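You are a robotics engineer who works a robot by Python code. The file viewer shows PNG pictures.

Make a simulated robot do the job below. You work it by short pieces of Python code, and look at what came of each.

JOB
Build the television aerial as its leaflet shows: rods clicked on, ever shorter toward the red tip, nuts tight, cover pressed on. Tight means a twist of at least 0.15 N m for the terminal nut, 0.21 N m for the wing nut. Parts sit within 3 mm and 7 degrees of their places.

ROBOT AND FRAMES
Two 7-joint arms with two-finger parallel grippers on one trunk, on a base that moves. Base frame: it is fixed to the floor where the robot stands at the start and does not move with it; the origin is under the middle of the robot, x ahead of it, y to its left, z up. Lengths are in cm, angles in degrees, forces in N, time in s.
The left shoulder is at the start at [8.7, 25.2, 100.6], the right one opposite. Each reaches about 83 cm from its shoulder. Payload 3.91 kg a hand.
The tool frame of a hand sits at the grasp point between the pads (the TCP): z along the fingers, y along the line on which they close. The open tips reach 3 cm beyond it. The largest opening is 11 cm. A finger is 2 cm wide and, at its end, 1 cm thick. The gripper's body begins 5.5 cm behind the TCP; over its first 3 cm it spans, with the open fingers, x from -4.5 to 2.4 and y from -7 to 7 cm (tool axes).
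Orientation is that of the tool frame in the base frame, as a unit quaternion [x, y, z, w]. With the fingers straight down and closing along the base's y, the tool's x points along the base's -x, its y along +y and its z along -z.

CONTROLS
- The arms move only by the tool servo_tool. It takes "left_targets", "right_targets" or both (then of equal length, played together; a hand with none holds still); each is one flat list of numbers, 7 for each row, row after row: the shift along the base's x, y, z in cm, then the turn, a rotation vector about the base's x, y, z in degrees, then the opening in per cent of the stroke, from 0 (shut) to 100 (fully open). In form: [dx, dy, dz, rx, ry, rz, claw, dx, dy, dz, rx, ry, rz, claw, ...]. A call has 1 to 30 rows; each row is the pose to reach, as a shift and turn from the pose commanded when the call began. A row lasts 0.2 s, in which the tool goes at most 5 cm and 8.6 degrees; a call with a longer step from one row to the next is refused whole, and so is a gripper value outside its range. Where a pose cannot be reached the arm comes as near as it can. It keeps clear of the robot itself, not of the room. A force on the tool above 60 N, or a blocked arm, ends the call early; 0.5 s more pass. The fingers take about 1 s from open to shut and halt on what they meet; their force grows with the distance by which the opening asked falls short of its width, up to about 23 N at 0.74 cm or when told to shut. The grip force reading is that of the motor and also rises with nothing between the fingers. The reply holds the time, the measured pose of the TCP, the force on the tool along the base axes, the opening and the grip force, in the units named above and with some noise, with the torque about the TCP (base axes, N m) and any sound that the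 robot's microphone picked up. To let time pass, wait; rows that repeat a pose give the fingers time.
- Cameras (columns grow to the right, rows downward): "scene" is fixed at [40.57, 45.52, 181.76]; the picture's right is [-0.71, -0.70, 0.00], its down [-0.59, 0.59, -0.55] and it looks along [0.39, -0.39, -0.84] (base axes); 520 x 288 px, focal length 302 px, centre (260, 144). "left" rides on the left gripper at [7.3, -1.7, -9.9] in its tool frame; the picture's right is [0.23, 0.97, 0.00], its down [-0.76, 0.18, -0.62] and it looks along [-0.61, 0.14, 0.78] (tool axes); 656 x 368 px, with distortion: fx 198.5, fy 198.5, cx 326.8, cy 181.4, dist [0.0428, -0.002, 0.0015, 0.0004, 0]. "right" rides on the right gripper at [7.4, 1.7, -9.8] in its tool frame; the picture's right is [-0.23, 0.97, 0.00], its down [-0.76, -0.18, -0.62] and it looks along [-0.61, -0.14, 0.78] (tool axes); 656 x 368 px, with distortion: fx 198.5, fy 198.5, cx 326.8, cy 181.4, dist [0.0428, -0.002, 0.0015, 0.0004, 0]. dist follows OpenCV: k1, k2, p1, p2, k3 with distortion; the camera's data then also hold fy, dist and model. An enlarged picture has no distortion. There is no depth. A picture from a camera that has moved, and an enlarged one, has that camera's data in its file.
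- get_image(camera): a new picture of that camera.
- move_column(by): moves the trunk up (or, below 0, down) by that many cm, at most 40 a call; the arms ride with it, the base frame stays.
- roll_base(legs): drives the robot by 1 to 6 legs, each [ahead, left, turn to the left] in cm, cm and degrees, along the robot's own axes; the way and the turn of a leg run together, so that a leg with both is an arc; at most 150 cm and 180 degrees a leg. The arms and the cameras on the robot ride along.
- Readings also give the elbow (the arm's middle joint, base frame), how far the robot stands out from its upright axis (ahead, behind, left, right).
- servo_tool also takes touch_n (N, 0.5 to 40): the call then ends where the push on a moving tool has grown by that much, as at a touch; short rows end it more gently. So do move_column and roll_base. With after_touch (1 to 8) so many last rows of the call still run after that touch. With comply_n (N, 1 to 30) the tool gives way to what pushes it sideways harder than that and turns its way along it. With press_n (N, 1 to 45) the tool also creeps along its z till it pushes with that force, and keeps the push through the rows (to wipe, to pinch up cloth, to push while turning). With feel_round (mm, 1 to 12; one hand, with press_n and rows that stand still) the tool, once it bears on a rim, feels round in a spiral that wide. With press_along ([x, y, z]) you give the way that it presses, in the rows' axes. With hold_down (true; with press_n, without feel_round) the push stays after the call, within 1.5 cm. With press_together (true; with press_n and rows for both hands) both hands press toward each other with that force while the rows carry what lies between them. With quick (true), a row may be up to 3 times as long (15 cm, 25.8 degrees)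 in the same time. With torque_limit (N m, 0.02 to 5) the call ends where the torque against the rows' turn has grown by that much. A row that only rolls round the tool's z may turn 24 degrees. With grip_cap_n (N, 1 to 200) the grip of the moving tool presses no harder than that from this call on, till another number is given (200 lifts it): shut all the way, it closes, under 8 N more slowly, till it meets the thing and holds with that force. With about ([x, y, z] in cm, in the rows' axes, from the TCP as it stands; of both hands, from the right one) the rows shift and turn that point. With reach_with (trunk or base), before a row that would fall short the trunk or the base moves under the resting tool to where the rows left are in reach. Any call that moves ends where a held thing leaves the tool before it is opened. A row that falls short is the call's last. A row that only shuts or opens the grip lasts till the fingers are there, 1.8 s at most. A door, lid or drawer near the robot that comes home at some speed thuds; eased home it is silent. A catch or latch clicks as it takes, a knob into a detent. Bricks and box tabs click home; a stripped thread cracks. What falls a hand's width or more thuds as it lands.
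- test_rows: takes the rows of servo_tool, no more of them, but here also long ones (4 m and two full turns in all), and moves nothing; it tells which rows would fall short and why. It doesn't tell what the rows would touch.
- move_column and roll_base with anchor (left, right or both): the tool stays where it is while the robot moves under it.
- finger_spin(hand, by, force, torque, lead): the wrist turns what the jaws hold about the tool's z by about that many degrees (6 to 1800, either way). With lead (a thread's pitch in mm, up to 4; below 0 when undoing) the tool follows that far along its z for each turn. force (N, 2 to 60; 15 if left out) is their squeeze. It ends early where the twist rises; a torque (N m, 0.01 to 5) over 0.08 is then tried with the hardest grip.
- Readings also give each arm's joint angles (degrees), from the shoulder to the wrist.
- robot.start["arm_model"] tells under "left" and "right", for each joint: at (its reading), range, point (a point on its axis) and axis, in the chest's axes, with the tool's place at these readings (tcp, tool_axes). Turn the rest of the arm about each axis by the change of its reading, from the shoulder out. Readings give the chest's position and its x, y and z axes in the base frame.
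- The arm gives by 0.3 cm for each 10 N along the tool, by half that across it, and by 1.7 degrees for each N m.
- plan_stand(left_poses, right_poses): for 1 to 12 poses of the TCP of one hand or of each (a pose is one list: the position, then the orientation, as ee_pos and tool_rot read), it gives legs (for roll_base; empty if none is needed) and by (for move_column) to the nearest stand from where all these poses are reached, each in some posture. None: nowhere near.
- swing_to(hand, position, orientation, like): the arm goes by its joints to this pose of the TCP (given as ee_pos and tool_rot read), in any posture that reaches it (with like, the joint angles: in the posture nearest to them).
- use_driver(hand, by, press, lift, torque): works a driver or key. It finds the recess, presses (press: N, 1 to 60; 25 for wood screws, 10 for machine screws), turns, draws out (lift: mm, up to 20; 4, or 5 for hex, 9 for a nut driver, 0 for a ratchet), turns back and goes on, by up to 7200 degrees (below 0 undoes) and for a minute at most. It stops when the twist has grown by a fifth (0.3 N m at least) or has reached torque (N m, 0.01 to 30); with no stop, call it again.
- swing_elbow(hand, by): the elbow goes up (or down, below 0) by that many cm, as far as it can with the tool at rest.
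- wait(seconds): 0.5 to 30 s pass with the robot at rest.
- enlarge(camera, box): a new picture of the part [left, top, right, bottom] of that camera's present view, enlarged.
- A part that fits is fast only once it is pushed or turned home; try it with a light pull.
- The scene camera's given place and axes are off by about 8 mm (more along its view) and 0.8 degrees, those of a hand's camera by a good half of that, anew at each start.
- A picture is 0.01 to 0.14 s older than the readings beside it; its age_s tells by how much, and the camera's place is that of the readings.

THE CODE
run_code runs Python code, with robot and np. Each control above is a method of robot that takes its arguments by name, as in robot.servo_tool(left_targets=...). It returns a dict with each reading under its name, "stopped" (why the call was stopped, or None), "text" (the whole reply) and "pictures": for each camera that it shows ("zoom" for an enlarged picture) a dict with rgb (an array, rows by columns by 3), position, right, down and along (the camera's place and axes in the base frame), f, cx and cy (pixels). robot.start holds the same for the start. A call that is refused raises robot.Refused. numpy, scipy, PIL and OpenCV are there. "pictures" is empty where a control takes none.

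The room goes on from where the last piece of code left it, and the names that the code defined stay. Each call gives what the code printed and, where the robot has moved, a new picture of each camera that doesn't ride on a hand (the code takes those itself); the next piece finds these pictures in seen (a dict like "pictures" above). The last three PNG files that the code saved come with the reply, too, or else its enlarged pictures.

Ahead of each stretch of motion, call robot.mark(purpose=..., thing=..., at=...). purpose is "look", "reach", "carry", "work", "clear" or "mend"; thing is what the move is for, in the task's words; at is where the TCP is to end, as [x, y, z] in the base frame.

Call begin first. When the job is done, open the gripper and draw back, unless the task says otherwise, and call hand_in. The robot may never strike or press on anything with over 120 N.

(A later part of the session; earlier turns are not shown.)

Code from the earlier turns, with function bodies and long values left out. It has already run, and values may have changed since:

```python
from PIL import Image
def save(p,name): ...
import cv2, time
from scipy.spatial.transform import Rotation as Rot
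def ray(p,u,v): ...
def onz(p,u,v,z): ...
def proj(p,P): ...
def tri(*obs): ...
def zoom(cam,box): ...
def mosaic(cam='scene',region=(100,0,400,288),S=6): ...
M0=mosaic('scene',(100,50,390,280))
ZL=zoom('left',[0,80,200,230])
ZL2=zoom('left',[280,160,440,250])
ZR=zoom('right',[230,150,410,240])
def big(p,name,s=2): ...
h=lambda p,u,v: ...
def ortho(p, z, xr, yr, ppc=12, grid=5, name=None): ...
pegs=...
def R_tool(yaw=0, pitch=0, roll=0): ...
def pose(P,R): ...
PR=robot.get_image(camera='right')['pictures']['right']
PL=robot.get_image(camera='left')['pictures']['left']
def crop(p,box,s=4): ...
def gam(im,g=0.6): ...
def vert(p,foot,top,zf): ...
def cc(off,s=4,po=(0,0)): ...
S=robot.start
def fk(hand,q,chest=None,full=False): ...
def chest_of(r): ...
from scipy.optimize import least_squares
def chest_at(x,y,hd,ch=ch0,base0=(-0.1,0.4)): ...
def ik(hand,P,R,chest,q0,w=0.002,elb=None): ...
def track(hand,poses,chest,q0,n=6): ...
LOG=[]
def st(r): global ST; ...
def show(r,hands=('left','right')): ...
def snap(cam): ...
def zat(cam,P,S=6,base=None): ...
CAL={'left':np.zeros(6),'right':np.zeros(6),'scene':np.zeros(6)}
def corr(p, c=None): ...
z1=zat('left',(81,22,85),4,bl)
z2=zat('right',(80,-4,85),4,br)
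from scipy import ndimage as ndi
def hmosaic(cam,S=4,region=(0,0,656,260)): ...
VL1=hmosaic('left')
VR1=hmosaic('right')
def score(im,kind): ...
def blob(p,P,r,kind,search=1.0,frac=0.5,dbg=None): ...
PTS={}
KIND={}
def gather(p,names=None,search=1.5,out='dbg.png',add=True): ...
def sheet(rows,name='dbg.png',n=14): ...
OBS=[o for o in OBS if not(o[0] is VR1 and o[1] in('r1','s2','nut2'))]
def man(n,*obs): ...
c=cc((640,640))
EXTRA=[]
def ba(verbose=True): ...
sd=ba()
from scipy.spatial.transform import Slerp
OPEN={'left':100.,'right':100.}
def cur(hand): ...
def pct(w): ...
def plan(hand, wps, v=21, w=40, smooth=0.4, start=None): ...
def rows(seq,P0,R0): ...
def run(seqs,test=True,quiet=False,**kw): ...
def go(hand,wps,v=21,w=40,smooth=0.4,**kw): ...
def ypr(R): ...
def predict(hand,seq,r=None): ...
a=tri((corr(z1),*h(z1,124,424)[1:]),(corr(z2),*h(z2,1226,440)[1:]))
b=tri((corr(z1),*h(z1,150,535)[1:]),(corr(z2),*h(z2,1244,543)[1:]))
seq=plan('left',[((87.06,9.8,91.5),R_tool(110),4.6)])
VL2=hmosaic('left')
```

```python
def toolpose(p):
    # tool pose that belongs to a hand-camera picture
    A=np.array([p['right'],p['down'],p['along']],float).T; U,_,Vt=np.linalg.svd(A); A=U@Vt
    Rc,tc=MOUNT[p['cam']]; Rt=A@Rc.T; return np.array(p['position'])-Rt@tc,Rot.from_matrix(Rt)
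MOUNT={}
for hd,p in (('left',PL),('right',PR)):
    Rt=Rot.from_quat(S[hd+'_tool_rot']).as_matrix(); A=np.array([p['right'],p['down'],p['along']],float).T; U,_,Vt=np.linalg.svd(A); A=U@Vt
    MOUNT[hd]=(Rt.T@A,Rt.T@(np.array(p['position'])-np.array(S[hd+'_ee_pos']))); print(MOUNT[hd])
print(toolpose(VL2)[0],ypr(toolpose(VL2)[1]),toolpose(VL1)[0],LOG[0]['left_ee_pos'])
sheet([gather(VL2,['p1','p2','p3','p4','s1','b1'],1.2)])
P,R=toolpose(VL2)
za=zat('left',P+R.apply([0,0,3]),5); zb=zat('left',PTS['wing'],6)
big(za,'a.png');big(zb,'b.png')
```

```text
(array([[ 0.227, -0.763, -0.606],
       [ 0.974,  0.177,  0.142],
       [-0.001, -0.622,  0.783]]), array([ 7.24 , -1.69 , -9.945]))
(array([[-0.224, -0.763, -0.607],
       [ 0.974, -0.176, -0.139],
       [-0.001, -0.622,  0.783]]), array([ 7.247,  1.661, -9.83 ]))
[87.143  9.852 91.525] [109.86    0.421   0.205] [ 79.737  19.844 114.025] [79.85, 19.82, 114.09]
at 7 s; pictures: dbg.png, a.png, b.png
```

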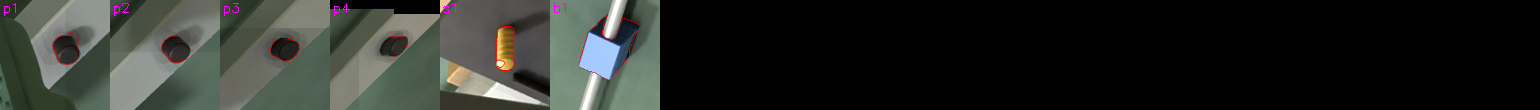

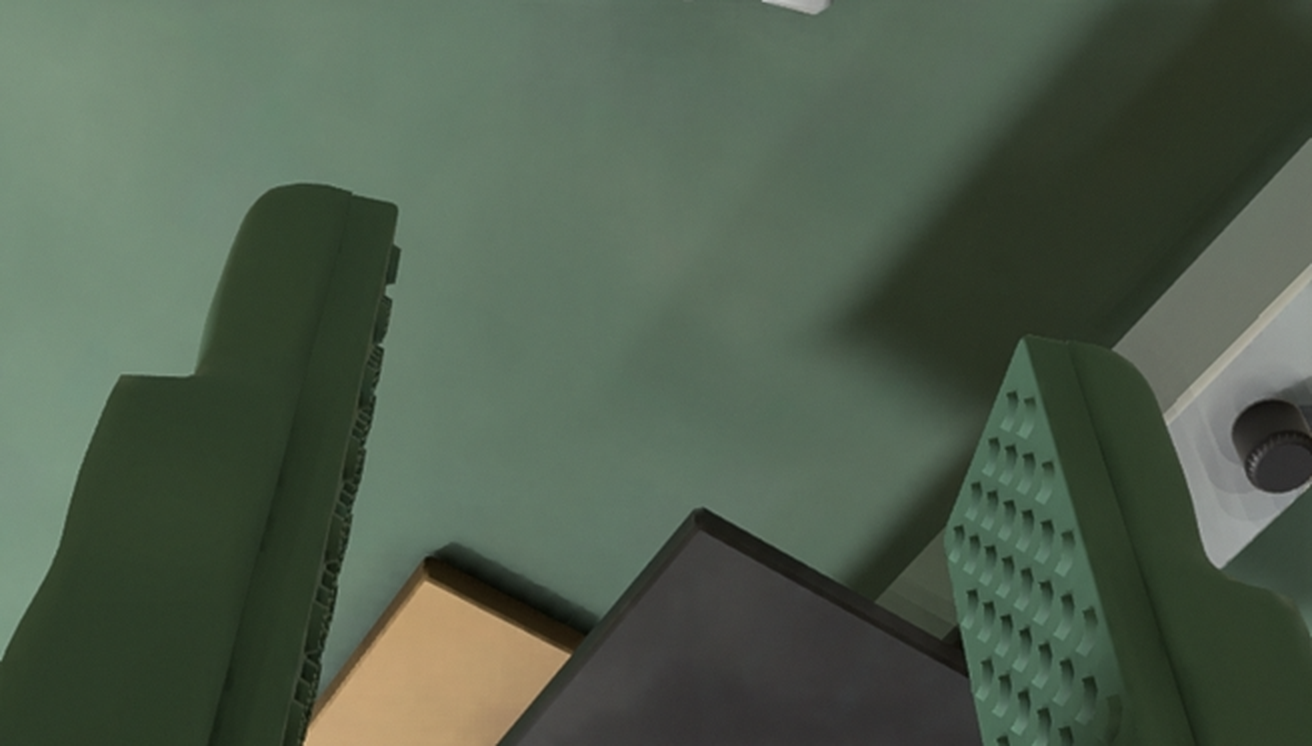

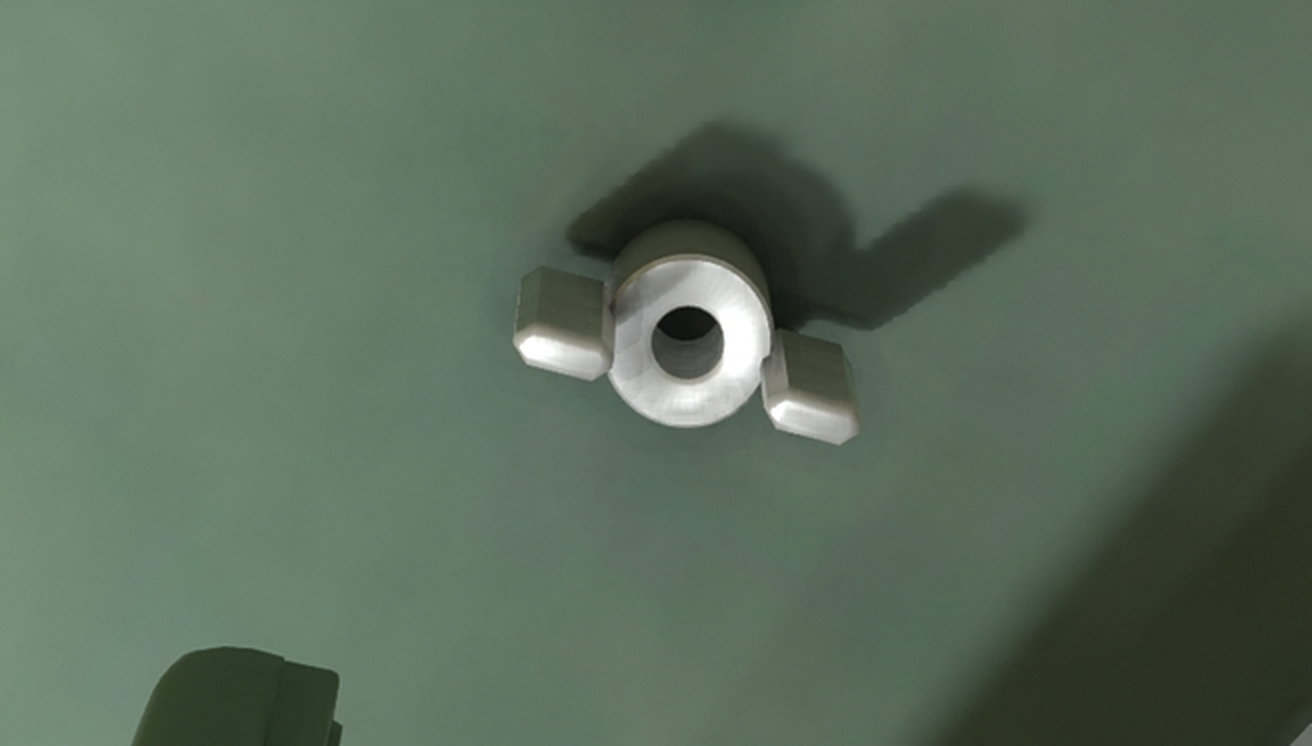

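```python
PAIRS={'left':[(PL,S)],'right':[(PR,S)]}
PAIRS['left']+=[(VL1,LOG[0]),(VL2,LOG[1])]; PAIRS['right']+=[(VR1,LOG[0]),(snap('right'),LOG[1])]
def orth(p):
    A=np.array([p['right'],p['down'],p['along']],float).T; U,_,Vt=np.linalg.svd(A); return U@Vt
def remount():
    for hd in PAIRS:
        Rc=Rot.concatenate([Rot.from_quat(r[hd+'_tool_rot']).inv()*Rot.from_matrix(orth(p)) for p,r in PAIRS[hd]]).mean().as_matrix()
        tc=np.mean([(orth(p)@Rc.T).T@(np.array(p['position'])-np.array(r[hd+'_ee_pos'])) for p,r in PAIRS[hd]],0)
        MOUNT[hd]=(Rc,tc)
remount(); print(MOUNT)
NOW={}
def st(r):
    global ST
    ST=r; LOG.append({k:v for k,v in r.items() if k not in('pictures',)})
    for hd in ('left','right'):
        p=snap(hd); NOW[hd]=p
        if np.linalg.norm(r[hd+'_ft_force'])<3 and len(PAIRS[hd])<80: PAIRS[hd].append(({k:v for k,v in p.items() if k!='rgb'},LOG[-1]))
    remount(); return r
NOW['left']=snap('left');NOW['right']=snap('right')
def cur(hand): return toolpose(NOW[hand])
def cyl(r,z0,z1,n=32,r1=None):
    a=np.linspace(0,2*np.pi,n,endpoint=False); r1=r if r1 is None else r1
    return np.r_[np.c_[r*np.cos(a),r*np.sin(a),np.full(n,z0)],np.c_[r1*np.cos(a),r1*np.sin(a),np.full(n,z1)]]
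def hullpts(uv,n=80):
    hl=cv2.convexHull(uv.astype(np.float32),clockwise=False)[:,0].astype(float)
    hl=np.r_[hl,hl[:1]]; L=np.r_[0,np.cumsum(np.linalg.norm(np.diff(hl,axis=0),axis=1))]
    t=np.linspace(0,L[-1],n,endpoint=False); k=np.clip(np.searchsorted(L,t,'right')-1,0,len(hl)-2)
    d=hl[k+1]-hl[k]; d/=np.linalg.norm(d,axis=1)[:,None]+1e-12; pts=hl[k]+d*(t-L[k])[:,None]
    nn=np.c_[d[:,1],-d[:,0]]; nn*=np.sign(((pts-pts.mean(0))*nn).sum(1))[:,None]
    return pts,nn
def samp(img,xy): return ndi.map_coordinates(img,[xy[...,1],xy[...,0]],order=1,mode='nearest')
def lscore(im,kind):
    if kind=='dark': return -np.log(im.astype(np.float32).mean(-1)+15)*100
    if kind=='bright': return np.log(im.astype(np.float32).mean(-1)+15)*100
    return score(im,kind)
def silfit(p,verts,P,kind,search=0.5,dbg=None,scale=True):
    q=corr(p); P=np.array(P,float); dz=np.dot(P-q['position'],q['along'])
    if dz<2: return None
    uv=proj(q,P+verts); c0=proj(q,P); H,W=p['rgb'].shape[:2]; Rp=int(search*q['f']/dz)+1
    if uv.min()<3 or uv[:,0].max()>W-3 or uv[:,1].max()>H-3: return None
    x0,y0=np.maximum(uv.min(0).astype(int)-Rp-10,0); x1,y1=uv.max(0).astype(int)+Rp+10
    sub=p['rgb'][y0:y1,x0:x1]; s=cv2.GaussianBlur(lscore(sub,kind),(0,0),0.8)
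    pts,nn=hullpts(uv-[x0,y0]); c=c0-[x0,y0]; e=max(1.5,0.02*q['f']/dz)
    g=np.arange(-Rp,Rp+1,max(1,Rp/14)); D=np.stack(np.meshgrid(g,g),-1).reshape(-1,1,2)
    sc=(samp(s,pts+D-nn*e*1.5)-samp(s,pts+D+nn*e*1.5)); sc=(np.sign(sc)*np.sqrt(np.abs(sc))).mean(1); d=D[sc.argmax(),0].astype(float); k=1.
    for rng in (e*2.5,e*1.5):
        t=np.linspace(-rng,rng,25); Q=c+(pts-c)*k+d
        X=Q[:,None]+nn[:,None]*t[None,:,None]; G=samp(s,X-nn[:,None]*.8)-samp(s,X+nn[:,None]*.8)
        j=G.argmax(1); gm=G.max(1); ok=(j>0)&(j<24)&(gm>3)
        if ok.sum()<30: return None
        Wt=np.clip(G-gm[:,None]*0.7,0,None); tt=(Wt*t).sum(1)/(Wt.sum(1)+1e-9); E=Q+nn*tt[:,None]
        f=lambda x:(((c+(pts-c)*(x[2] if scale else 1)+x[:2])-E)*nn).sum(1)[ok]
        r=least_squares(f,[*d,k],loss='cauchy',f_scale=0.6); d=r.x[:2]; k=r.x[2] if scale else 1
    inl=(np.abs(r.fun)<1.0).sum()/len(pts)
    if dbg is not None:
        z=110/max(sub.shape[:2]); t=np.zeros((110,110,3),np.uint8); u=cv2.resize(gam(sub),None,fx=z,fy=z)[:110,:110]; t[:u.shape[0],:u.shape[1]]=u
        for a in (c+(pts-c)*k+d)[::2]:
            a=((a+.5)*z-.5).round().astype(int)
            if 0<=a.min() and a.max()<110: t[a[1],a[0]]=(255,0,0)
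        cv2.putText(t,f'{k:.2f} {inl:.2f}',(2,106),0,0.35,(255,255,0),1); dbg.append(t)
    return (*(c0+d),k,inl)
PEG=np.r_[cyl(0.35,-0.25,0.19),cyl(0.29,0.25,0.25)]
SHAPE={n:(PEG,'dark') for n in KIND if n[0] in 'pr'}
SHAPE['nut1']=SHAPE['nut2']=(np.r_[cyl(1.05,-0.5,0.5),cyl(0.98,-0.57,0.57)],'yellow')
def gather(p,names=None,search=0.6,add=True,mininl=0.5):
    dbg=[];got=[]
    for n in (names or SHAPE):
        V,k=SHAPE[n]; b=silfit(p,V,PTS[n],k,search,dbg)
        if b is not None:
            good=b[3]>mininl and 0.85<b[2]<1.15
            cv2.putText(dbg[-1],n,(2,12),0,0.45,(0,255,0) if good else (255,0,255),1)
            if good: got.append((p,n,b[0],b[1]))
    if add: OBS.extend(got); return dbg
    return got,dbg
OBS=[o for o in OBS if o[1] not in SHAPE and not(o[0] is VL2 and o[1]=='s1')]
sheet([gather(V) for V in (M0,VL1,VR1,VL2)])
man('wing',h(zb,688,343)); man('pl4',h(za,699,523))
man('f4',(M0,*cc((640,640))(412,666)),h(z1,521,472),h(za,428,573))
sd=ba()
for n in ('p1','p2','p10','r1','r2','wing','pl4','f4','nut2','b1','b2'): print(n,PTS[n],sd[n])
def intool(p,u,v,axis,val):
    P,R=toolpose(p); o,d=ray(corr(p),u,v); o=R.inv().apply(o-P); d=R.inv().apply(d); return o+d*(val-o[axis])/d[axis]
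for q in [(397,205),(1026,336),(945,530)]: print(intool(*h(za,*q),2,3.0))
```

```text
{'left': (array([[ 0.227, -0.761, -0.608],
       [ 0.974,  0.177,  0.142],
       [-0.001, -0.624,  0.781]]), array([ 7.356, -1.711, -9.886])), 'right': (array([[-0.227, -0.762, -0.606],
       [ 0.974, -0.178, -0.141],
       [-0.001, -0.622,  0.783]]), array([ 7.17 ,  1.628, -9.843]))}
left [-0.217 -0.178 -0.436  0.396  0.149  0.002] sd [0.055 0.175 0.217 0.096 0.079 0.078]
right [ 0.032  0.307  0.653 -0.095  0.127 -0.06 ] sd [0.096 0.185 0.221 0.117 0.094 0.092]
scene [ 0.42   0.165 -0.394  0.486 -0.019 -0.429] sd [0.181 0.282 0.272 0.136 0.091 0.082]
rms 0.02077801257222675 worst [('right', 'f3', array([-0.015,  0.139])), ('scene', 'f3', array([-0.017,  0.093])), ('left', 'b1', array([0.07 , 0.036])), ('scene', 'cf2', array([ 0.011, -0.062])), ('left', 'Jend1', array([-0.055,  0.04 ]))]
pose dev [0.004 0.01  0.01  0.057 0.02  0.031]
p1 [80.895  8.917 85.603] [0.035 0.04  0.275]
p2 [80.817  4.82  85.599] [0.036 0.045 0.275]
p10 [ 80.178 -27.909  85.604] [0.078 0.123 0.322]
r1 [81.211 24.405 85.588] [0.035 0.034 0.281]
r2 [81.287 28.602 85.578] [0.046 0.036 0.291]
wing [87.115  9.572 79.524] [0.036 0.042 0.282]
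pl4 [85.032 12.681 85.577] [0.036 0.037 0.276]
f4 [85.06  19.371 78.955] [0.037 0.039 0.283]
nut2 [94.497 42.118 79.323] [0.059 0.069 0.304]
b1 [97.996 23.304 79.971] [0.071 0.07  0.301]
b2 [ 87.701 -50.793  79.726] [0.208 0.286 0.387]
[ 1.002 -2.35   3.   ]
[1.011 2.405 3.   ]
[-0.827  2.373  3.   ]
at 7 s; pictures: dbg.png
```

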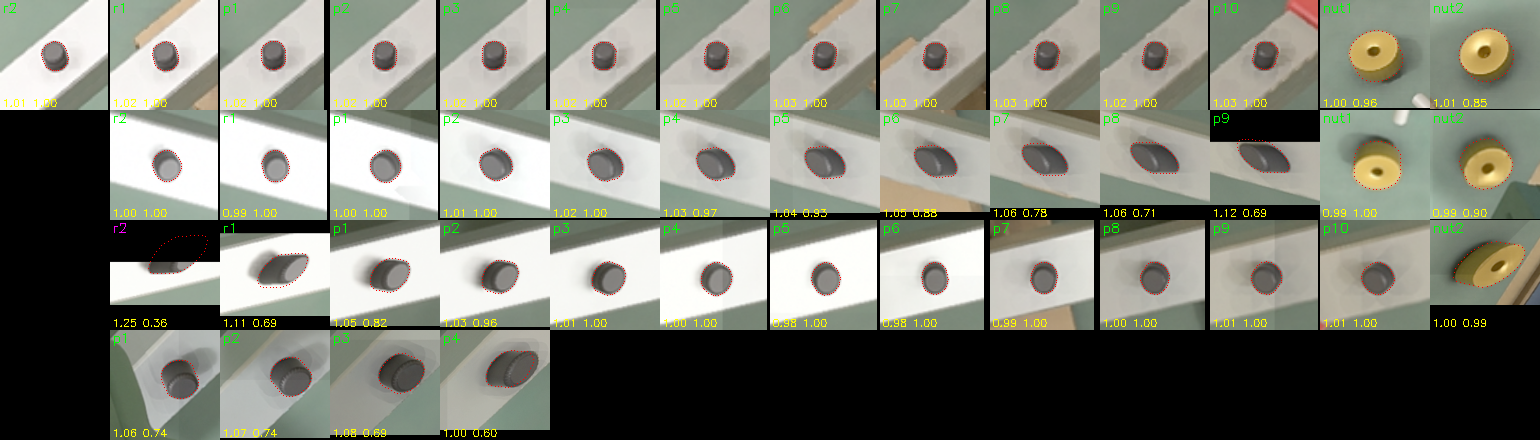

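```python
PEG=np.r_[cyl(0.35,-0.3,0.24),cyl(0.29,0.3,0.3)]
for n in SHAPE:
    if n[0] in 'pr': SHAPE[n]=(PEG,'dark')
OBS=[o for o in OBS if o[1] not in SHAPE and o[1]!='f3']
for V in (M0,VL1,VR1,VL2): gather(V,mininl=0.8)
sd=ba()
def view3(p,P,half,s=None,size=500,g=0.7):
    q=corr(p); u,v=proj(q,P); dz=np.dot(np.array(P)-q['position'],q['along']); k=size/(2*half*q['f']/dz)
    M=np.array([[k,0,size/2-u*k],[0,k,size/2-v*k]])
    im=cv2.warpAffine(p['rgb'],M,(size,size),flags=cv2.INTER_CUBIC)
    o=dict(p); o.update(rgb=im,f=p['f']*k,cx=p['cx']*k+M[0,2],cy=p['cy']*k+M[1,2]); return o
def row(vs,name='a.png',g=0.7): Image.fromarray(gam(np.hstack([v['rgb'] for v in vs]),g)).save(name)
P,R=toolpose(VL1); P2,R2=toolpose(VR1)
vs=[view3(VL1,P+R.apply([1,s*5.55,3]),0.8,size=400) for s in (-1,1)]+[view3(VR1,P2+R2.apply([1,s*5.55,3]),0.8,size=400) for s in (-1,1)]
row(vs)
```

```text
left [-0.203 -0.139 -0.39   0.443  0.136  0.008] sd [0.055 0.171 0.211 0.096 0.078 0.084]
right [ 0.164  0.294  0.645 -0.088  0.027 -0.146] sd [0.097 0.182 0.216 0.121 0.1   0.096]
scene [ 0.382  0.101 -0.309  0.453 -0.009 -0.468] sd [0.179 0.281 0.265 0.137 0.091 0.083]
rms 0.01585069223865142 worst [('left', 'b1', array([0.063, 0.023])), ('scene', 'tip', array([-0.021,  0.05 ])), ('left', 'Jend1', array([-0.05 ,  0.038])), ('left', 'cf2', array([ 0.033, -0.049])), ('right', 'b1', array([-0.021,  0.048]))]
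pose dev [0.004 0.007 0.009 0.037 0.01  0.014]
at 7 s; pictures: a.png
```

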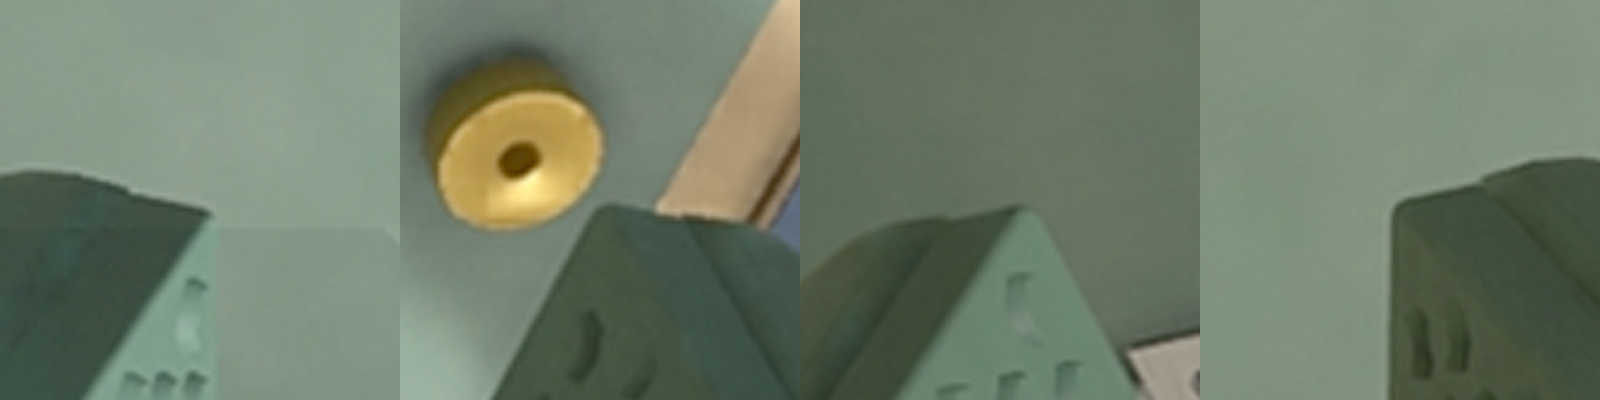

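```python
TIPS=[(vs[0],211,213,-1,10.96),(vs[1],200,203,1,10.96),(vs[2],222,205,-1,10.99),(vs[3],196,204,1,10.99),(*h(za,397,205),-1,4.61),(*h(za,1026,336),1,4.61)]
def tipres(x,ix):
    res=[];xs=[]
    for p,u,v,s,w in TIPS:
        c=x[:6] if p['cam']=='left' else x[6:12]
        P,R=toolpose(p); o,d=ray(corr(p,c),u,v); o=R.inv().apply(o-P); d=R.inv().apply(d); X=o+d*(3-o[2])/d[2]
        res.append((X[1]-s*(w/2+0.07))/0.03); xs.append(X[0])
    xs=np.array(xs); return np.r_[res,(xs-xs.mean())/0.03,(xs.mean()-0.97)/0.07]
EXTRA[:]=[tipres]
sd=ba()
for p,u,v,s,w in TIPS: print(p['cam'],intool(p,u,v,2,3.0),s*w/2)
for n in ('p1','p2','p10','r1','r2','wing','pl4','f4','nut2','b1','b2','cf1'): print(n,PTS[n],sd[n])
zw=PTS['wing'][2]
a=onz(corr(zb),*h(zb,520,343)[1:],zw+0.9); b=onz(corr(zb),*h(zb,856,428)[1:],zw+0.9); print(a,b,np.linalg.norm(a-b),np.degrees(np.arctan2(*(a-b)[1::-1])))
print(vert(corr(zb),h(zb,560,352)[1:],h(zb,572,275)[1:],zw+0.9))
```

```text
left [-0.244 -0.128 -0.447  0.388  0.16   0.029] sd [0.029 0.041 0.037 0.08  0.061 0.067]
right [ 0.138  0.347  0.57  -0.096  0.046 -0.126] sd [0.035 0.049 0.047 0.1   0.08  0.076]
scene [ 0.387  0.112 -0.323  0.483 -0.015 -0.431] sd [0.172 0.238 0.145 0.123 0.086 0.073]
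rms 0.015465014279549395 worst [('left', 'f4', array([-0.047, -0.051])), ('left', 'Jend1', array([-0.049,  0.039])), ('left', 'b1', array([0.048, 0.033])), ('left', 'cf2', array([ 0.034, -0.047])), ('scene', 'cf2', array([ 0.014, -0.044]))]
pose dev [0.008 0.009 0.011 0.043 0.015 0.014]
left [ 0.932 -5.558  3.   ] -5.48
left [0.961 5.556 3.   ] 5.48
right [ 0.928 -5.545  3.   ] -5.495
right [0.953 5.545 3.   ] 5.495
left [ 0.944 -2.366  3.   ] -2.305
left [0.951 2.404 3.   ] 2.305
p1 [80.914  8.935 85.704] [0.027 0.029 0.056]
p2 [80.836  4.846 85.701] [0.028 0.03  0.055]
p10 [ 80.21  -27.884  85.656] [0.065 0.101 0.168]
r1 [81.215 24.392 85.699] [0.032 0.031 0.076]
r2 [81.31  28.583 85.662] [0.043 0.035 0.106]
wing [87.119  9.583 79.643] [0.028 0.031 0.073]
pl4 [85.044 12.685 85.676] [0.027 0.029 0.058]
f4 [85.068 19.362 79.062] [0.031 0.035 0.076]
nut2 [94.515 42.087 79.389] [0.057 0.068 0.119]
b1 [97.987 23.289 80.068] [0.067 0.067 0.121]
b2 [ 87.765 -50.818  79.711] [0.204 0.283 0.274]
cf1 [ 73.488 -39.642  78.739] [0.079 0.098 0.133]
[88.553 10.135 80.543] [85.613  9.141 80.543] 3.1042322783237526 18.668874102851227
(array([88.216, 10.011, 80.543]), array([88.163,  9.983, 78.44 ]))
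at 7 s; pictures: none, as the robot has not moved
```

```python
ZT=78.7
def grip(hand,w,n=1,**kw):
    P,R=cur(hand); return run({hand:[(P,R,pct(w))]*n},test=False,**kw)
def where(hand): P,R=cur(hand); print('  true',P,ypr(R))
r=go('left',[((87.12,9.6,85),R_tool(108.7),4.4,14),((87.12,9.6,82.15),None,None,8)]); where('left')
P,R=cur('left'); za=zat('left',P+R.apply([0,0,3]),4); big(za,'a.png',1)
r=grip('left',0); where('left')
zb=zat('left',P+R.apply([0,0,3]),4); big(zb,'b.png',1)
```

```text
t 8.6 stopped: None base [37.52, 12.52, -0.3] chest [44.2, 12.51, 101.67] out [56.2, 32.0, 32.2, 54.4]
  left [87.06, 9.61, 82.07] rot [0.814, -0.581, 0.001, 0.0] F [0.0, 0.1, -0.5] M [0.01, -0.03, -0.01] w 4.39 g 0.1 
     q [142.1, 5.7, -109.5, 89.4, -72.5, 73.0, 7.4] elb [78.63, 37.83, 109.04]
  > left joints allow a turn about the tool's z of: [180.0, -180.0]
  true [87.048  9.585 82.124] [108.98   -0.195  -0.071]
t 9.1 stopped: None base [37.52, 12.52, -0.3] chest [44.2, 12.51, 101.67] out [56.2, 32.0, 32.2, 54.4]
  left [87.07, 9.62, 82.05] rot [0.814, -0.581, 0.001, 0.0] F [-0.7, 0.3, 0.4] M [0.01, -0.03, -0.02] w 3.09 g 23.0 
     q [142.1, 5.7, -109.5, 89.4, -72.5, 73.0, 7.4] elb [78.63, 37.83, 109.04]
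  > left joints allow a turn about the tool's z of: [180.0, -180.0]
  true [87.062  9.599 82.092] [108.981  -0.182  -0.081]
at 9 s; pictures: scene, a.png, b.png
```

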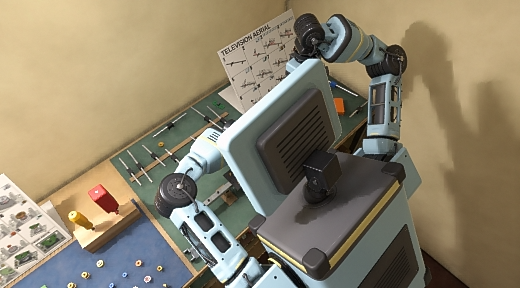

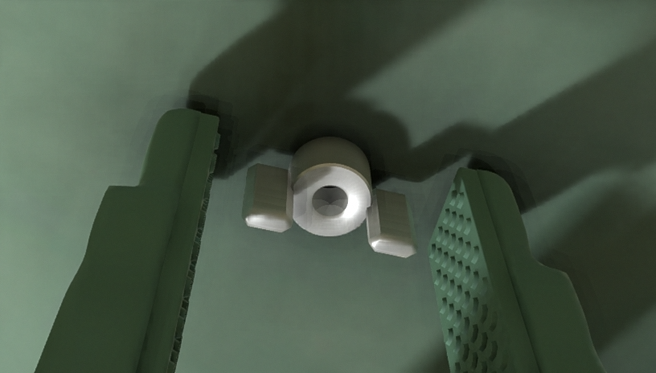

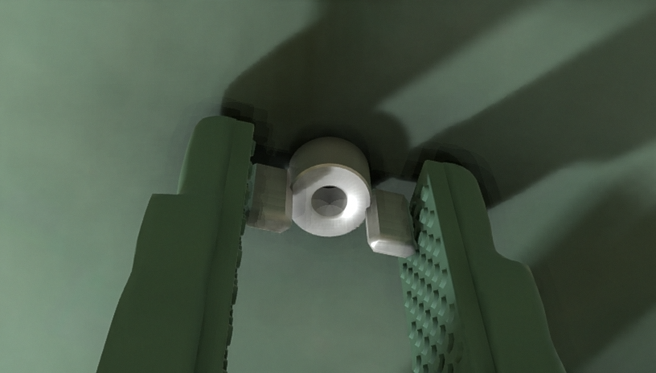

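```python
man('wing',h(za,2*329.5,2*200.5)) if False else None
robot.mark(purpose='carry',thing='wing nut',at=[89.5,37.5,82.1])
r=go('left',[((87.5,9.8,91),None,None,16),((89.5,37.5,89),R_tool(90),None),((89.5,37.5,83.5),None,None,14),((89.5,37.5,82.1),None,None,5)]); where('left')
robot.mark(purpose='clear',thing='wing nut',at=[89.5,37.5,86])
r=grip('left',4.2,quiet=True)
robot.mark(purpose='reach',thing='blue rod',at=[98,23.3,88])
r=go('left',[((89.5,37.5,87),None,None,14),((98.0,23.3,88),R_tool(88.5),3.2)]); where('left')
VL3=hmosaic('left'); Image.fromarray(VL3['rgb']).resize((1640,650),Image.LANCZOS).save('a.png')
```

```text
t 12.6 stopped: None base [37.52, 12.52, -0.3] chest [44.39, 12.48, 101.61] out [57.8, 32.0, 55.7, 54.4]
  left [89.54, 37.62, 82.2] rot [-0.705, 0.709, -0.001, 0.001] F [0.2, 0.5, -0.5] M [0.01, 0.04, -0.01] w 3.09 g 22.7 
     q [143.2, 48.1, -111.8, 105.7, -80.9, 78.7, -35.6] elb [69.52, 60.35, 106.62]
  > left joints allow a turn about the tool's z of: [130.0, -210.0]
  true [89.538 37.51  82.117] [89.729 -0.081 -0.149]
t 15.2 stopped: None base [37.52, 12.52, -0.3] chest [44.4, 12.49, 101.59] out [66.4, 32.0, 41.2, 54.4]
  left [97.86, 23.3, 88.0] rot [-0.699, 0.715, 0.003, -0.001] F [-0.1, 0.1, 0.2] M [-0.03, 0.0, 0.01] w 3.21 g 0.0 
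     q [142.3, 19.4, -105.8, 75.1, -71.8, 85.0, -38.7] elb [77.47, 45.99, 108.68]
  > left joints allow a turn about the tool's z of: [130.0, -220.0]
  true [98.023 23.324 87.975] [88.648  0.047  0.444]
at 15 s; pictures: scene, a.png
```

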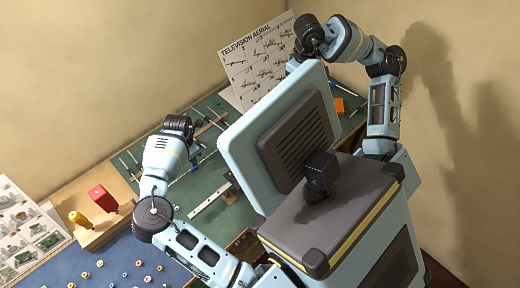

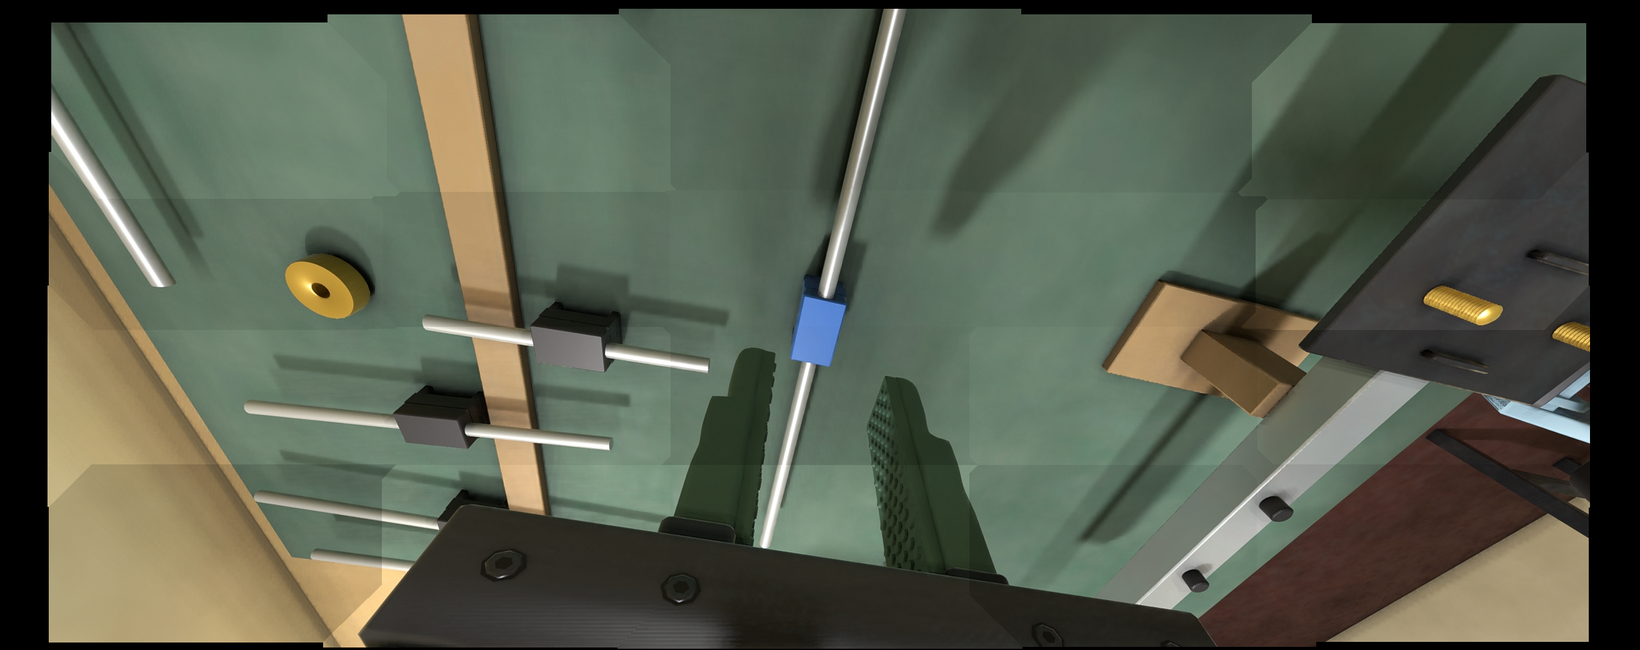

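```python
d=gather(VL3,['r1','r2','nut1'],0.5,mininl=0.7); sd=ba(False)
def rayboxes(o,X,boxes):
    # True where the sight line o->X is blocked by one of the boxes (centre, Rot, half sizes)
    hit=np.zeros(len(X),bool)
    for c,R,hs in boxes:
        a=R.inv().apply(o-c); d=R.inv().apply(X-o); hs=np.array(hs)
        with np.errstate(divide='ignore',invalid='ignore'):
            t1=(-hs-a)/d; t2=(hs-a)/d
        tn=np.minimum(t1,t2).max(1); tf=np.maximum(t1,t2).min(1)
        hit|=(tn<tf)&(tn<1-0.03/np.linalg.norm(X-o,axis=1))&(tf>0)
    return hit
def fingerboxes(p,w=None):
    if p['cam']=='scene': return []
    w=p.get('w') if w is None else w
    P,R=toolpose(p); B=[(P+R.apply([0,0,-7.4]),R,(2.45,6,2.0))]
    if w is not None:
        for s in (-1,1):
            B+=[(P+R.apply([0,s*(w/2+0.5),1.5]),R,(1.08,0.56,1.55)),(P+R.apply([0,s*(w/2+0.85),-2.4]),R,(1.25,0.92,3.1))]
    return B
def logim(p):
    if '_l' not in p: p['_l']=cv2.GaussianBlur(np.log(p['rgb'].astype(np.float32)+20),(0,0),0.8)
    return p['_l']
def edgefit(views,model,x0,sd,ranges=(0.35,0.2,0.1,0.06),out=None,half=2.5,size=500,gmin=0.02):
    # model(x,campos)->(points Nx3, tangents Nx3, own occluding boxes)
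    x0=np.array(x0,float); x=x0.copy(); sd=np.array(sd,float); free=sd>0; Q=[corr(p) for p in views]
    for rng in ranges:
        data=[]
        for p,q in zip(views,Q):
            X,Tn,boxes=model(x,q['position']); uv=proj(q,X); t=proj(q,X+Tn*0.01)-uv; ln=np.linalg.norm(t,axis=1); t/=ln[:,None]+1e-12
            nn=np.c_[t[:,1],-t[:,0]]; dz=(X-q['position'])@q['along']; ppc=q['f']/dz; H,W=p['rgb'].shape[:2]
            rp=np.maximum(rng*ppc,2.0)
            ok=(dz>2)&(uv[:,0]>rp+2)&(uv[:,0]<W-rp-2)&(uv[:,1]>rp+2)&(uv[:,1]<H-rp-2)&~rayboxes(q['position'],X,boxes+fingerboxes(p))
            s=np.linspace(-1,1,41); Z=uv[:,None]+nn[:,None]*(rp[:,None]*s)[...,None]; L=logim(p); G=0
            for ch in range(3):
                g=sum(samp(L[...,ch],Z+nn[:,None]*.8+t[:,None]*k)-samp(L[...,ch],Z-nn[:,None]*.8+t[:,None]*k) for k in (-1.5,0,1.5))/3; G=G+g*g
            G=np.sqrt(G/3); pk=np.zeros_like(G,bool); pk[:,1:-1]=(G[:,1:-1]>=G[:,:-2])&(G[:,1:-1]>=G[:,2:])
            Gw=np.where(pk,np.sqrt(G)*np.exp(-s*s*0.9),0); j=np.clip(Gw.argmax(1),1,39); i=np.arange(len(j))
            a,b,c=G[i,j-1],G[i,j],G[i,j+1]; off=np.clip(0.5*(a-c)/(a-2*b+c-1e-9),-1,1)
            ok&=(Gw.max(1)>0)&(b>gmin); E=uv+nn*(rp*(s[j]+off*0.05))[:,None]
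            data.append((q,ok,E,nn,ppc,np.clip(b/0.08,0.3,1)))
        def f(z):
            y=x.copy(); y[free]=z; res=[]
            for q,ok,E,nn,ppc,wt in data:
                e=((proj(q,model(y,q['position'])[0])-E)*nn).sum(1)/ppc; sg=np.maximum(rng*0.2,0.5/ppc)
                e=(e/sg)[ok]; res.append(np.sign(e)*np.sqrt(np.log1p(e*e))*wt[ok])
            return np.r_[np.concatenate(res),(z-x0[free])/sd[free]]
        r=least_squares(f,x[free],x_scale=sd[free]); x[free]=r.x
    err=np.zeros(len(x)); err[free]=np.sqrt(np.diag(np.linalg.inv(r.jac.T@r.jac)))
    if out is not None:
        for p,(q,ok,E,nn,ppc,wt) in zip(views,data):
            X=model(x,q['position'])[0]; v=view3(p,x[:3],half,size=size); im=gam(v['rgb'],0.6).copy(); e=np.abs(((proj(q,X)-E)*nn).sum(1)/ppc)
            vis=~rayboxes(q['position'],X,model(x,q['position'])[2]+fingerboxes(p))
            for a,o_,ee,vv in zip(proj(corr(v),X),ok,e,vis):
                if vv and np.abs(a).max()<5000: cv2.circle(im,(int(round(a[0])),int(round(a[1]))),1,(255,0,0) if o_ and ee<0.035 else (255,255,0),-1)
            out.append(im)
    return x,err
def seg(A,B,n):
    A,B=np.array(A,float),np.array(B,float); t=(np.arange(n)+.5)/n
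    return A+(B-A)*t[:,None],np.tile((B-A)/np.linalg.norm(B-A),(n,1))
def cat(L): return np.concatenate([a for a,b in L]),np.concatenate([b for a,b in L])
def tube(A,B,r,cam,n):
    A,B=np.array(A,float),np.array(B,float); d=(B-A)/np.linalg.norm(B-A); v=cam-A; v=v-d*(v@d); D=np.linalg.norm(v); v/=D; m=np.cross(d,v)
    c=r/D; s=np.sqrt(1-c*c); return [seg(A+r*(v*c+k*m*s),B+r*(v*c+k*m*s),n) for k in (-1,1)]
def Rypr(y,p,r): return Rot.from_euler('ZYX',[y,p,r],degrees=True)
def saddle(x,cam,Lrod=8.6):
    # x: top centre xyz, yaw,pitch,roll, L,W,H,rod depth,rod radius
    R=Rypr(*x[3:6]); L,W,H,dp,rr=x[6:11]; c=R.inv().apply(cam-x[:3]); a,b=L/2,W/2; S_=[]
    for s in (-1,1):
        S_+=[seg((-a,s*b,0),(a,s*b,0),24),seg((s*a,-b,0),(s*a,b,0),20),seg((s*a,-b,-H),(s*a,b,-H),14),seg((-a+.4,s*b,-H+0.5),(a-.4,s*b,-H+0.5),8)]
        for t in (-1,1): S_.append(seg((s*a,t*b,0),(s*a,t*b,-H),14))
        S_+=tube((s*(a+0.3),0,-dp),(s*(Lrod/2-0.2),0,-dp),rr,c,26)
    X,T=cat(S_); boxes=[(x[:3]+R.apply([0,0,-H/2]),R,(a-0.01,b-0.01,H/2-0.01)),(x[:3]+R.apply([0,0,-dp]),R,(Lrod/2,rr*0.6,rr*0.6))]
    return x[:3]+R.apply(X),R.apply(T),boxes
VL1['w']=10.96;VR1['w']=10.99;VL2['w']=4.61;VL3['w']=3.21
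out=[]
x,e=edgefit([VL3,VL2,VL1,VR1,M0],lambda x,c:saddle(x,c,20),[97.99,23.3,80.85,88.3,0,0,2.5,1.6,2.1,0.45,0.3],[.3,.3,.3,3,0,0,.2,.2,.2,.2,.05],out=out,size=400)
print(x,e); Image.fromarray(np.hstack(out[:4])).save('a.png')
```

```text
[98.089 23.287 80.855 88.937  0.     0.     2.53   1.565  2.193  0.32   0.238] [0.001 0.002 0.004 0.013 0.    0.    0.003 0.003 0.01  0.006 0.001]
at 15 s; pictures: a.png
```

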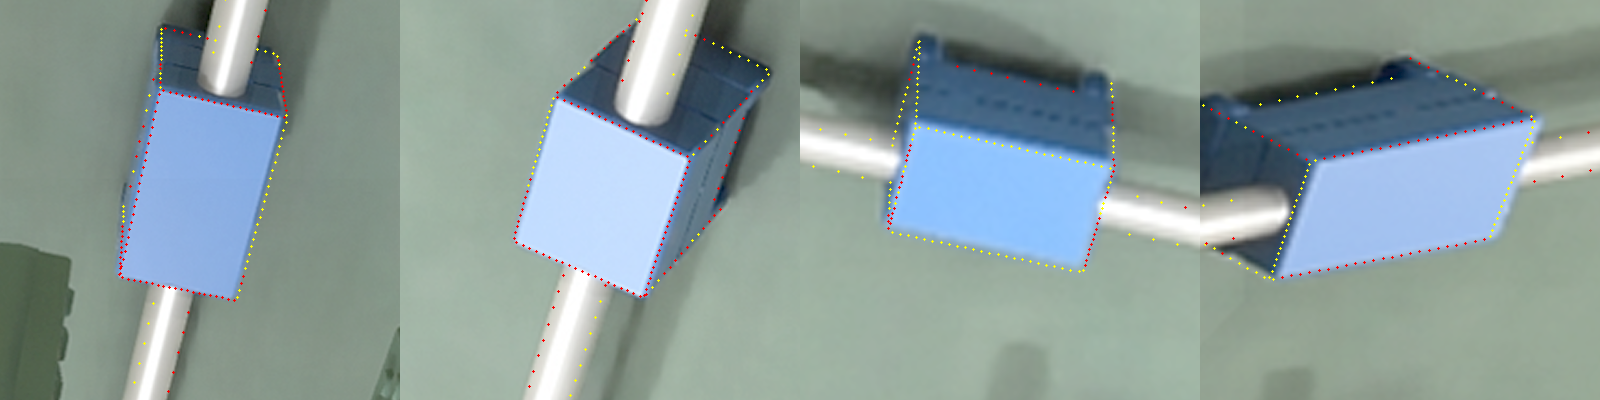

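```python
sd=ba(); sheet([d])
for o in OBS:
    if o[0] is VL3 or o[0] is VL2:
        q=corr(o[0]); print(o[1],(proj(q,PTS[o[1]])-o[2:4])*np.dot(PTS[o[1]]-q['position'],q['along'])/q['f'])
def logim(p):
    if '_l2' not in p:
        L=np.log(p['rgb'].astype(np.float32)+20); p.pop('_l',None)
        p['_l2']=np.dstack([cv2.GaussianBlur(L.mean(-1),(0,0),0.8)*0.8,cv2.GaussianBlur(L[...,0]-L[...,1],(0,0),1.0)*4,cv2.GaussianBlur(L[...,2]-L[...,1],(0,0),1.0)*3])
    return p['_l2']
out=[]
for V in (VL3,VL2,VL1,VR1):
    x,e=edgefit([V],lambda x,c:saddle(x,c,20),[98.05,23.3,80.85,88.9,0,0,2.5,1.6,2.15,0.45,0.3],[.3,.3,0,3,0,0,.2,.2,.1,.1,.03],out=out,size=400,ranges=(0.3,0.3,0.2,0.1,0.06))
    print(x)
Image.fromarray(np.hstack(out[:4])).save('a.png')
```

```text
left [-0.237 -0.123 -0.463  0.366  0.162  0.037] sd [0.029 0.037 0.037 0.064 0.06  0.059]
right [ 0.131  0.282  0.538 -0.177  0.071 -0.1  ] sd [0.034 0.047 0.047 0.097 0.075 0.068]
scene [ 0.399  0.159 -0.341  0.508 -0.026 -0.405] sd [0.16  0.227 0.118 0.116 0.08  0.056]
rms 0.015518222107938278 worst [('left', 'f4', array([-0.048, -0.053])), ('left', 'Jend1', array([-0.049,  0.037])), ('scene', 'cf2', array([ 0.014, -0.047])), ('right', 'wing', array([-0.002, -0.047])), ('left', 'cf2', array([ 0.033, -0.045]))]
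pose dev [0.009 0.01  0.011 0.05  0.019 0.009]
b1 [0.028 0.052]
p1 [0.   0.01]
p2 [-0.     0.012]
p3 [0.    0.014]
p4 [-0.     0.014]
r2 [ 0.025 -0.018]
nut1 [ 0.017 -0.015]
[98.135 23.259 80.85  88.956  0.     0.     2.604  1.604  2.171  0.41   0.3  ]
[98.106 23.318 80.85  88.806  0.     0.     2.542  1.561  2.289  0.492  0.29 ]
[98.036 23.228 80.85  88.875  0.     0.     2.593  1.593  2.201  0.344  0.249]
[98.126 23.379 80.85  88.878  0.     0.     2.553  1.586  2.256  0.365  0.254]
at 15 s; pictures: dbg.png, a.png
```

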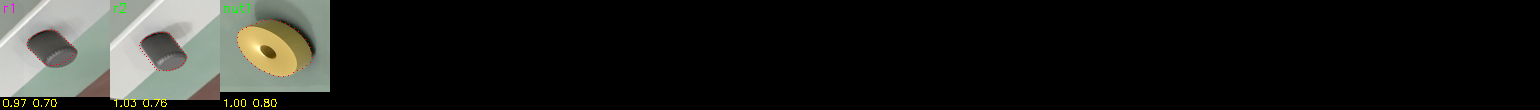

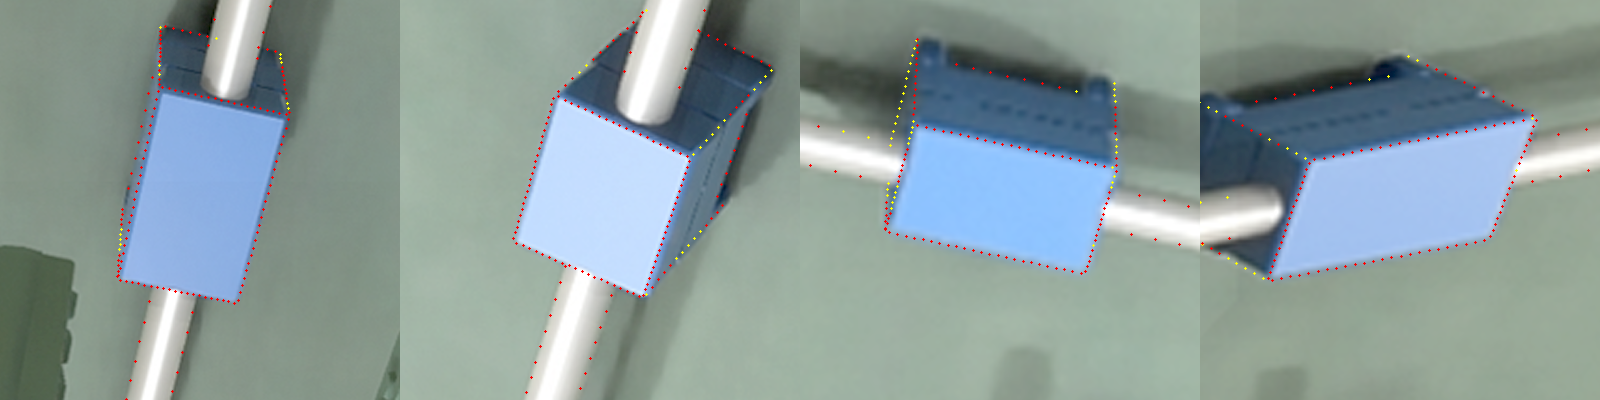

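```python
SD=[2.56,1.6,2.2,0.44,0.3]
def look(hand,P=None,S=4,off=(0,0,3)):
    Pt,R=cur(hand); z=zat(hand,Pt+R.apply(off) if P is None else P,S,NOW[hand]); z['w']=ST[hand+'_width']; return z
robot.mark(purpose='reach',thing='blue rod',at=[98.12,23.28,82.55])
r=go('left',[((98.12,23.28,84.5),R_tool(88.9),3.0,12),((98.12,23.28,82.55),None,None,7)],quiet=True); where('left')
r=grip('left',0); where('left')
z=look('left'); out=[]
x,e=edgefit([z],lambda x,c:saddle(x,c,12),[98.12,23.28,80.9,88.9,0,0,*SD],[.3,.3,.1,2,1,1,0,0,0,0,0],out=out,ranges=(0.2,0.15,0.1,0.06)); print(x,e)
Image.fromarray(np.hstack(out)).save('a.png'); big(z,'b.png',1)
```

```text
true [97.988 23.243 82.602] [88.641  0.205 -0.441]
t 17.2 stopped: None base [37.52, 12.52, -0.3] chest [44.34, 12.4, 101.62] out [66.3, 32.0, 41.4, 54.4]
  left [97.98, 23.26, 82.51] rot [-0.7, 0.714, -0.002, 0.004] F [-0.1, -0.4, -0.2] M [-0.02, 0.01, 0.0] w 1.53 g 23.0 
     q [138.1, 19.5, -108.6, 76.8, -75.2, 79.0, -37.0] elb [77.72, 45.91, 106.4]
  > left joints allow a turn about the tool's z of: [130.0, -220.0]
  true [98.091 23.259 82.562] [88.831  0.098 -0.442]
[98.111 23.303 80.825 89.042  1.523 -0.266  2.56   1.6    2.2    0.44   0.3  ] [0.004 0.012 0.021 0.05  0.133 0.261 0.    0.    0.    0.    0.   ]
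at 17 s; pictures: scene, a.png, b.png
```

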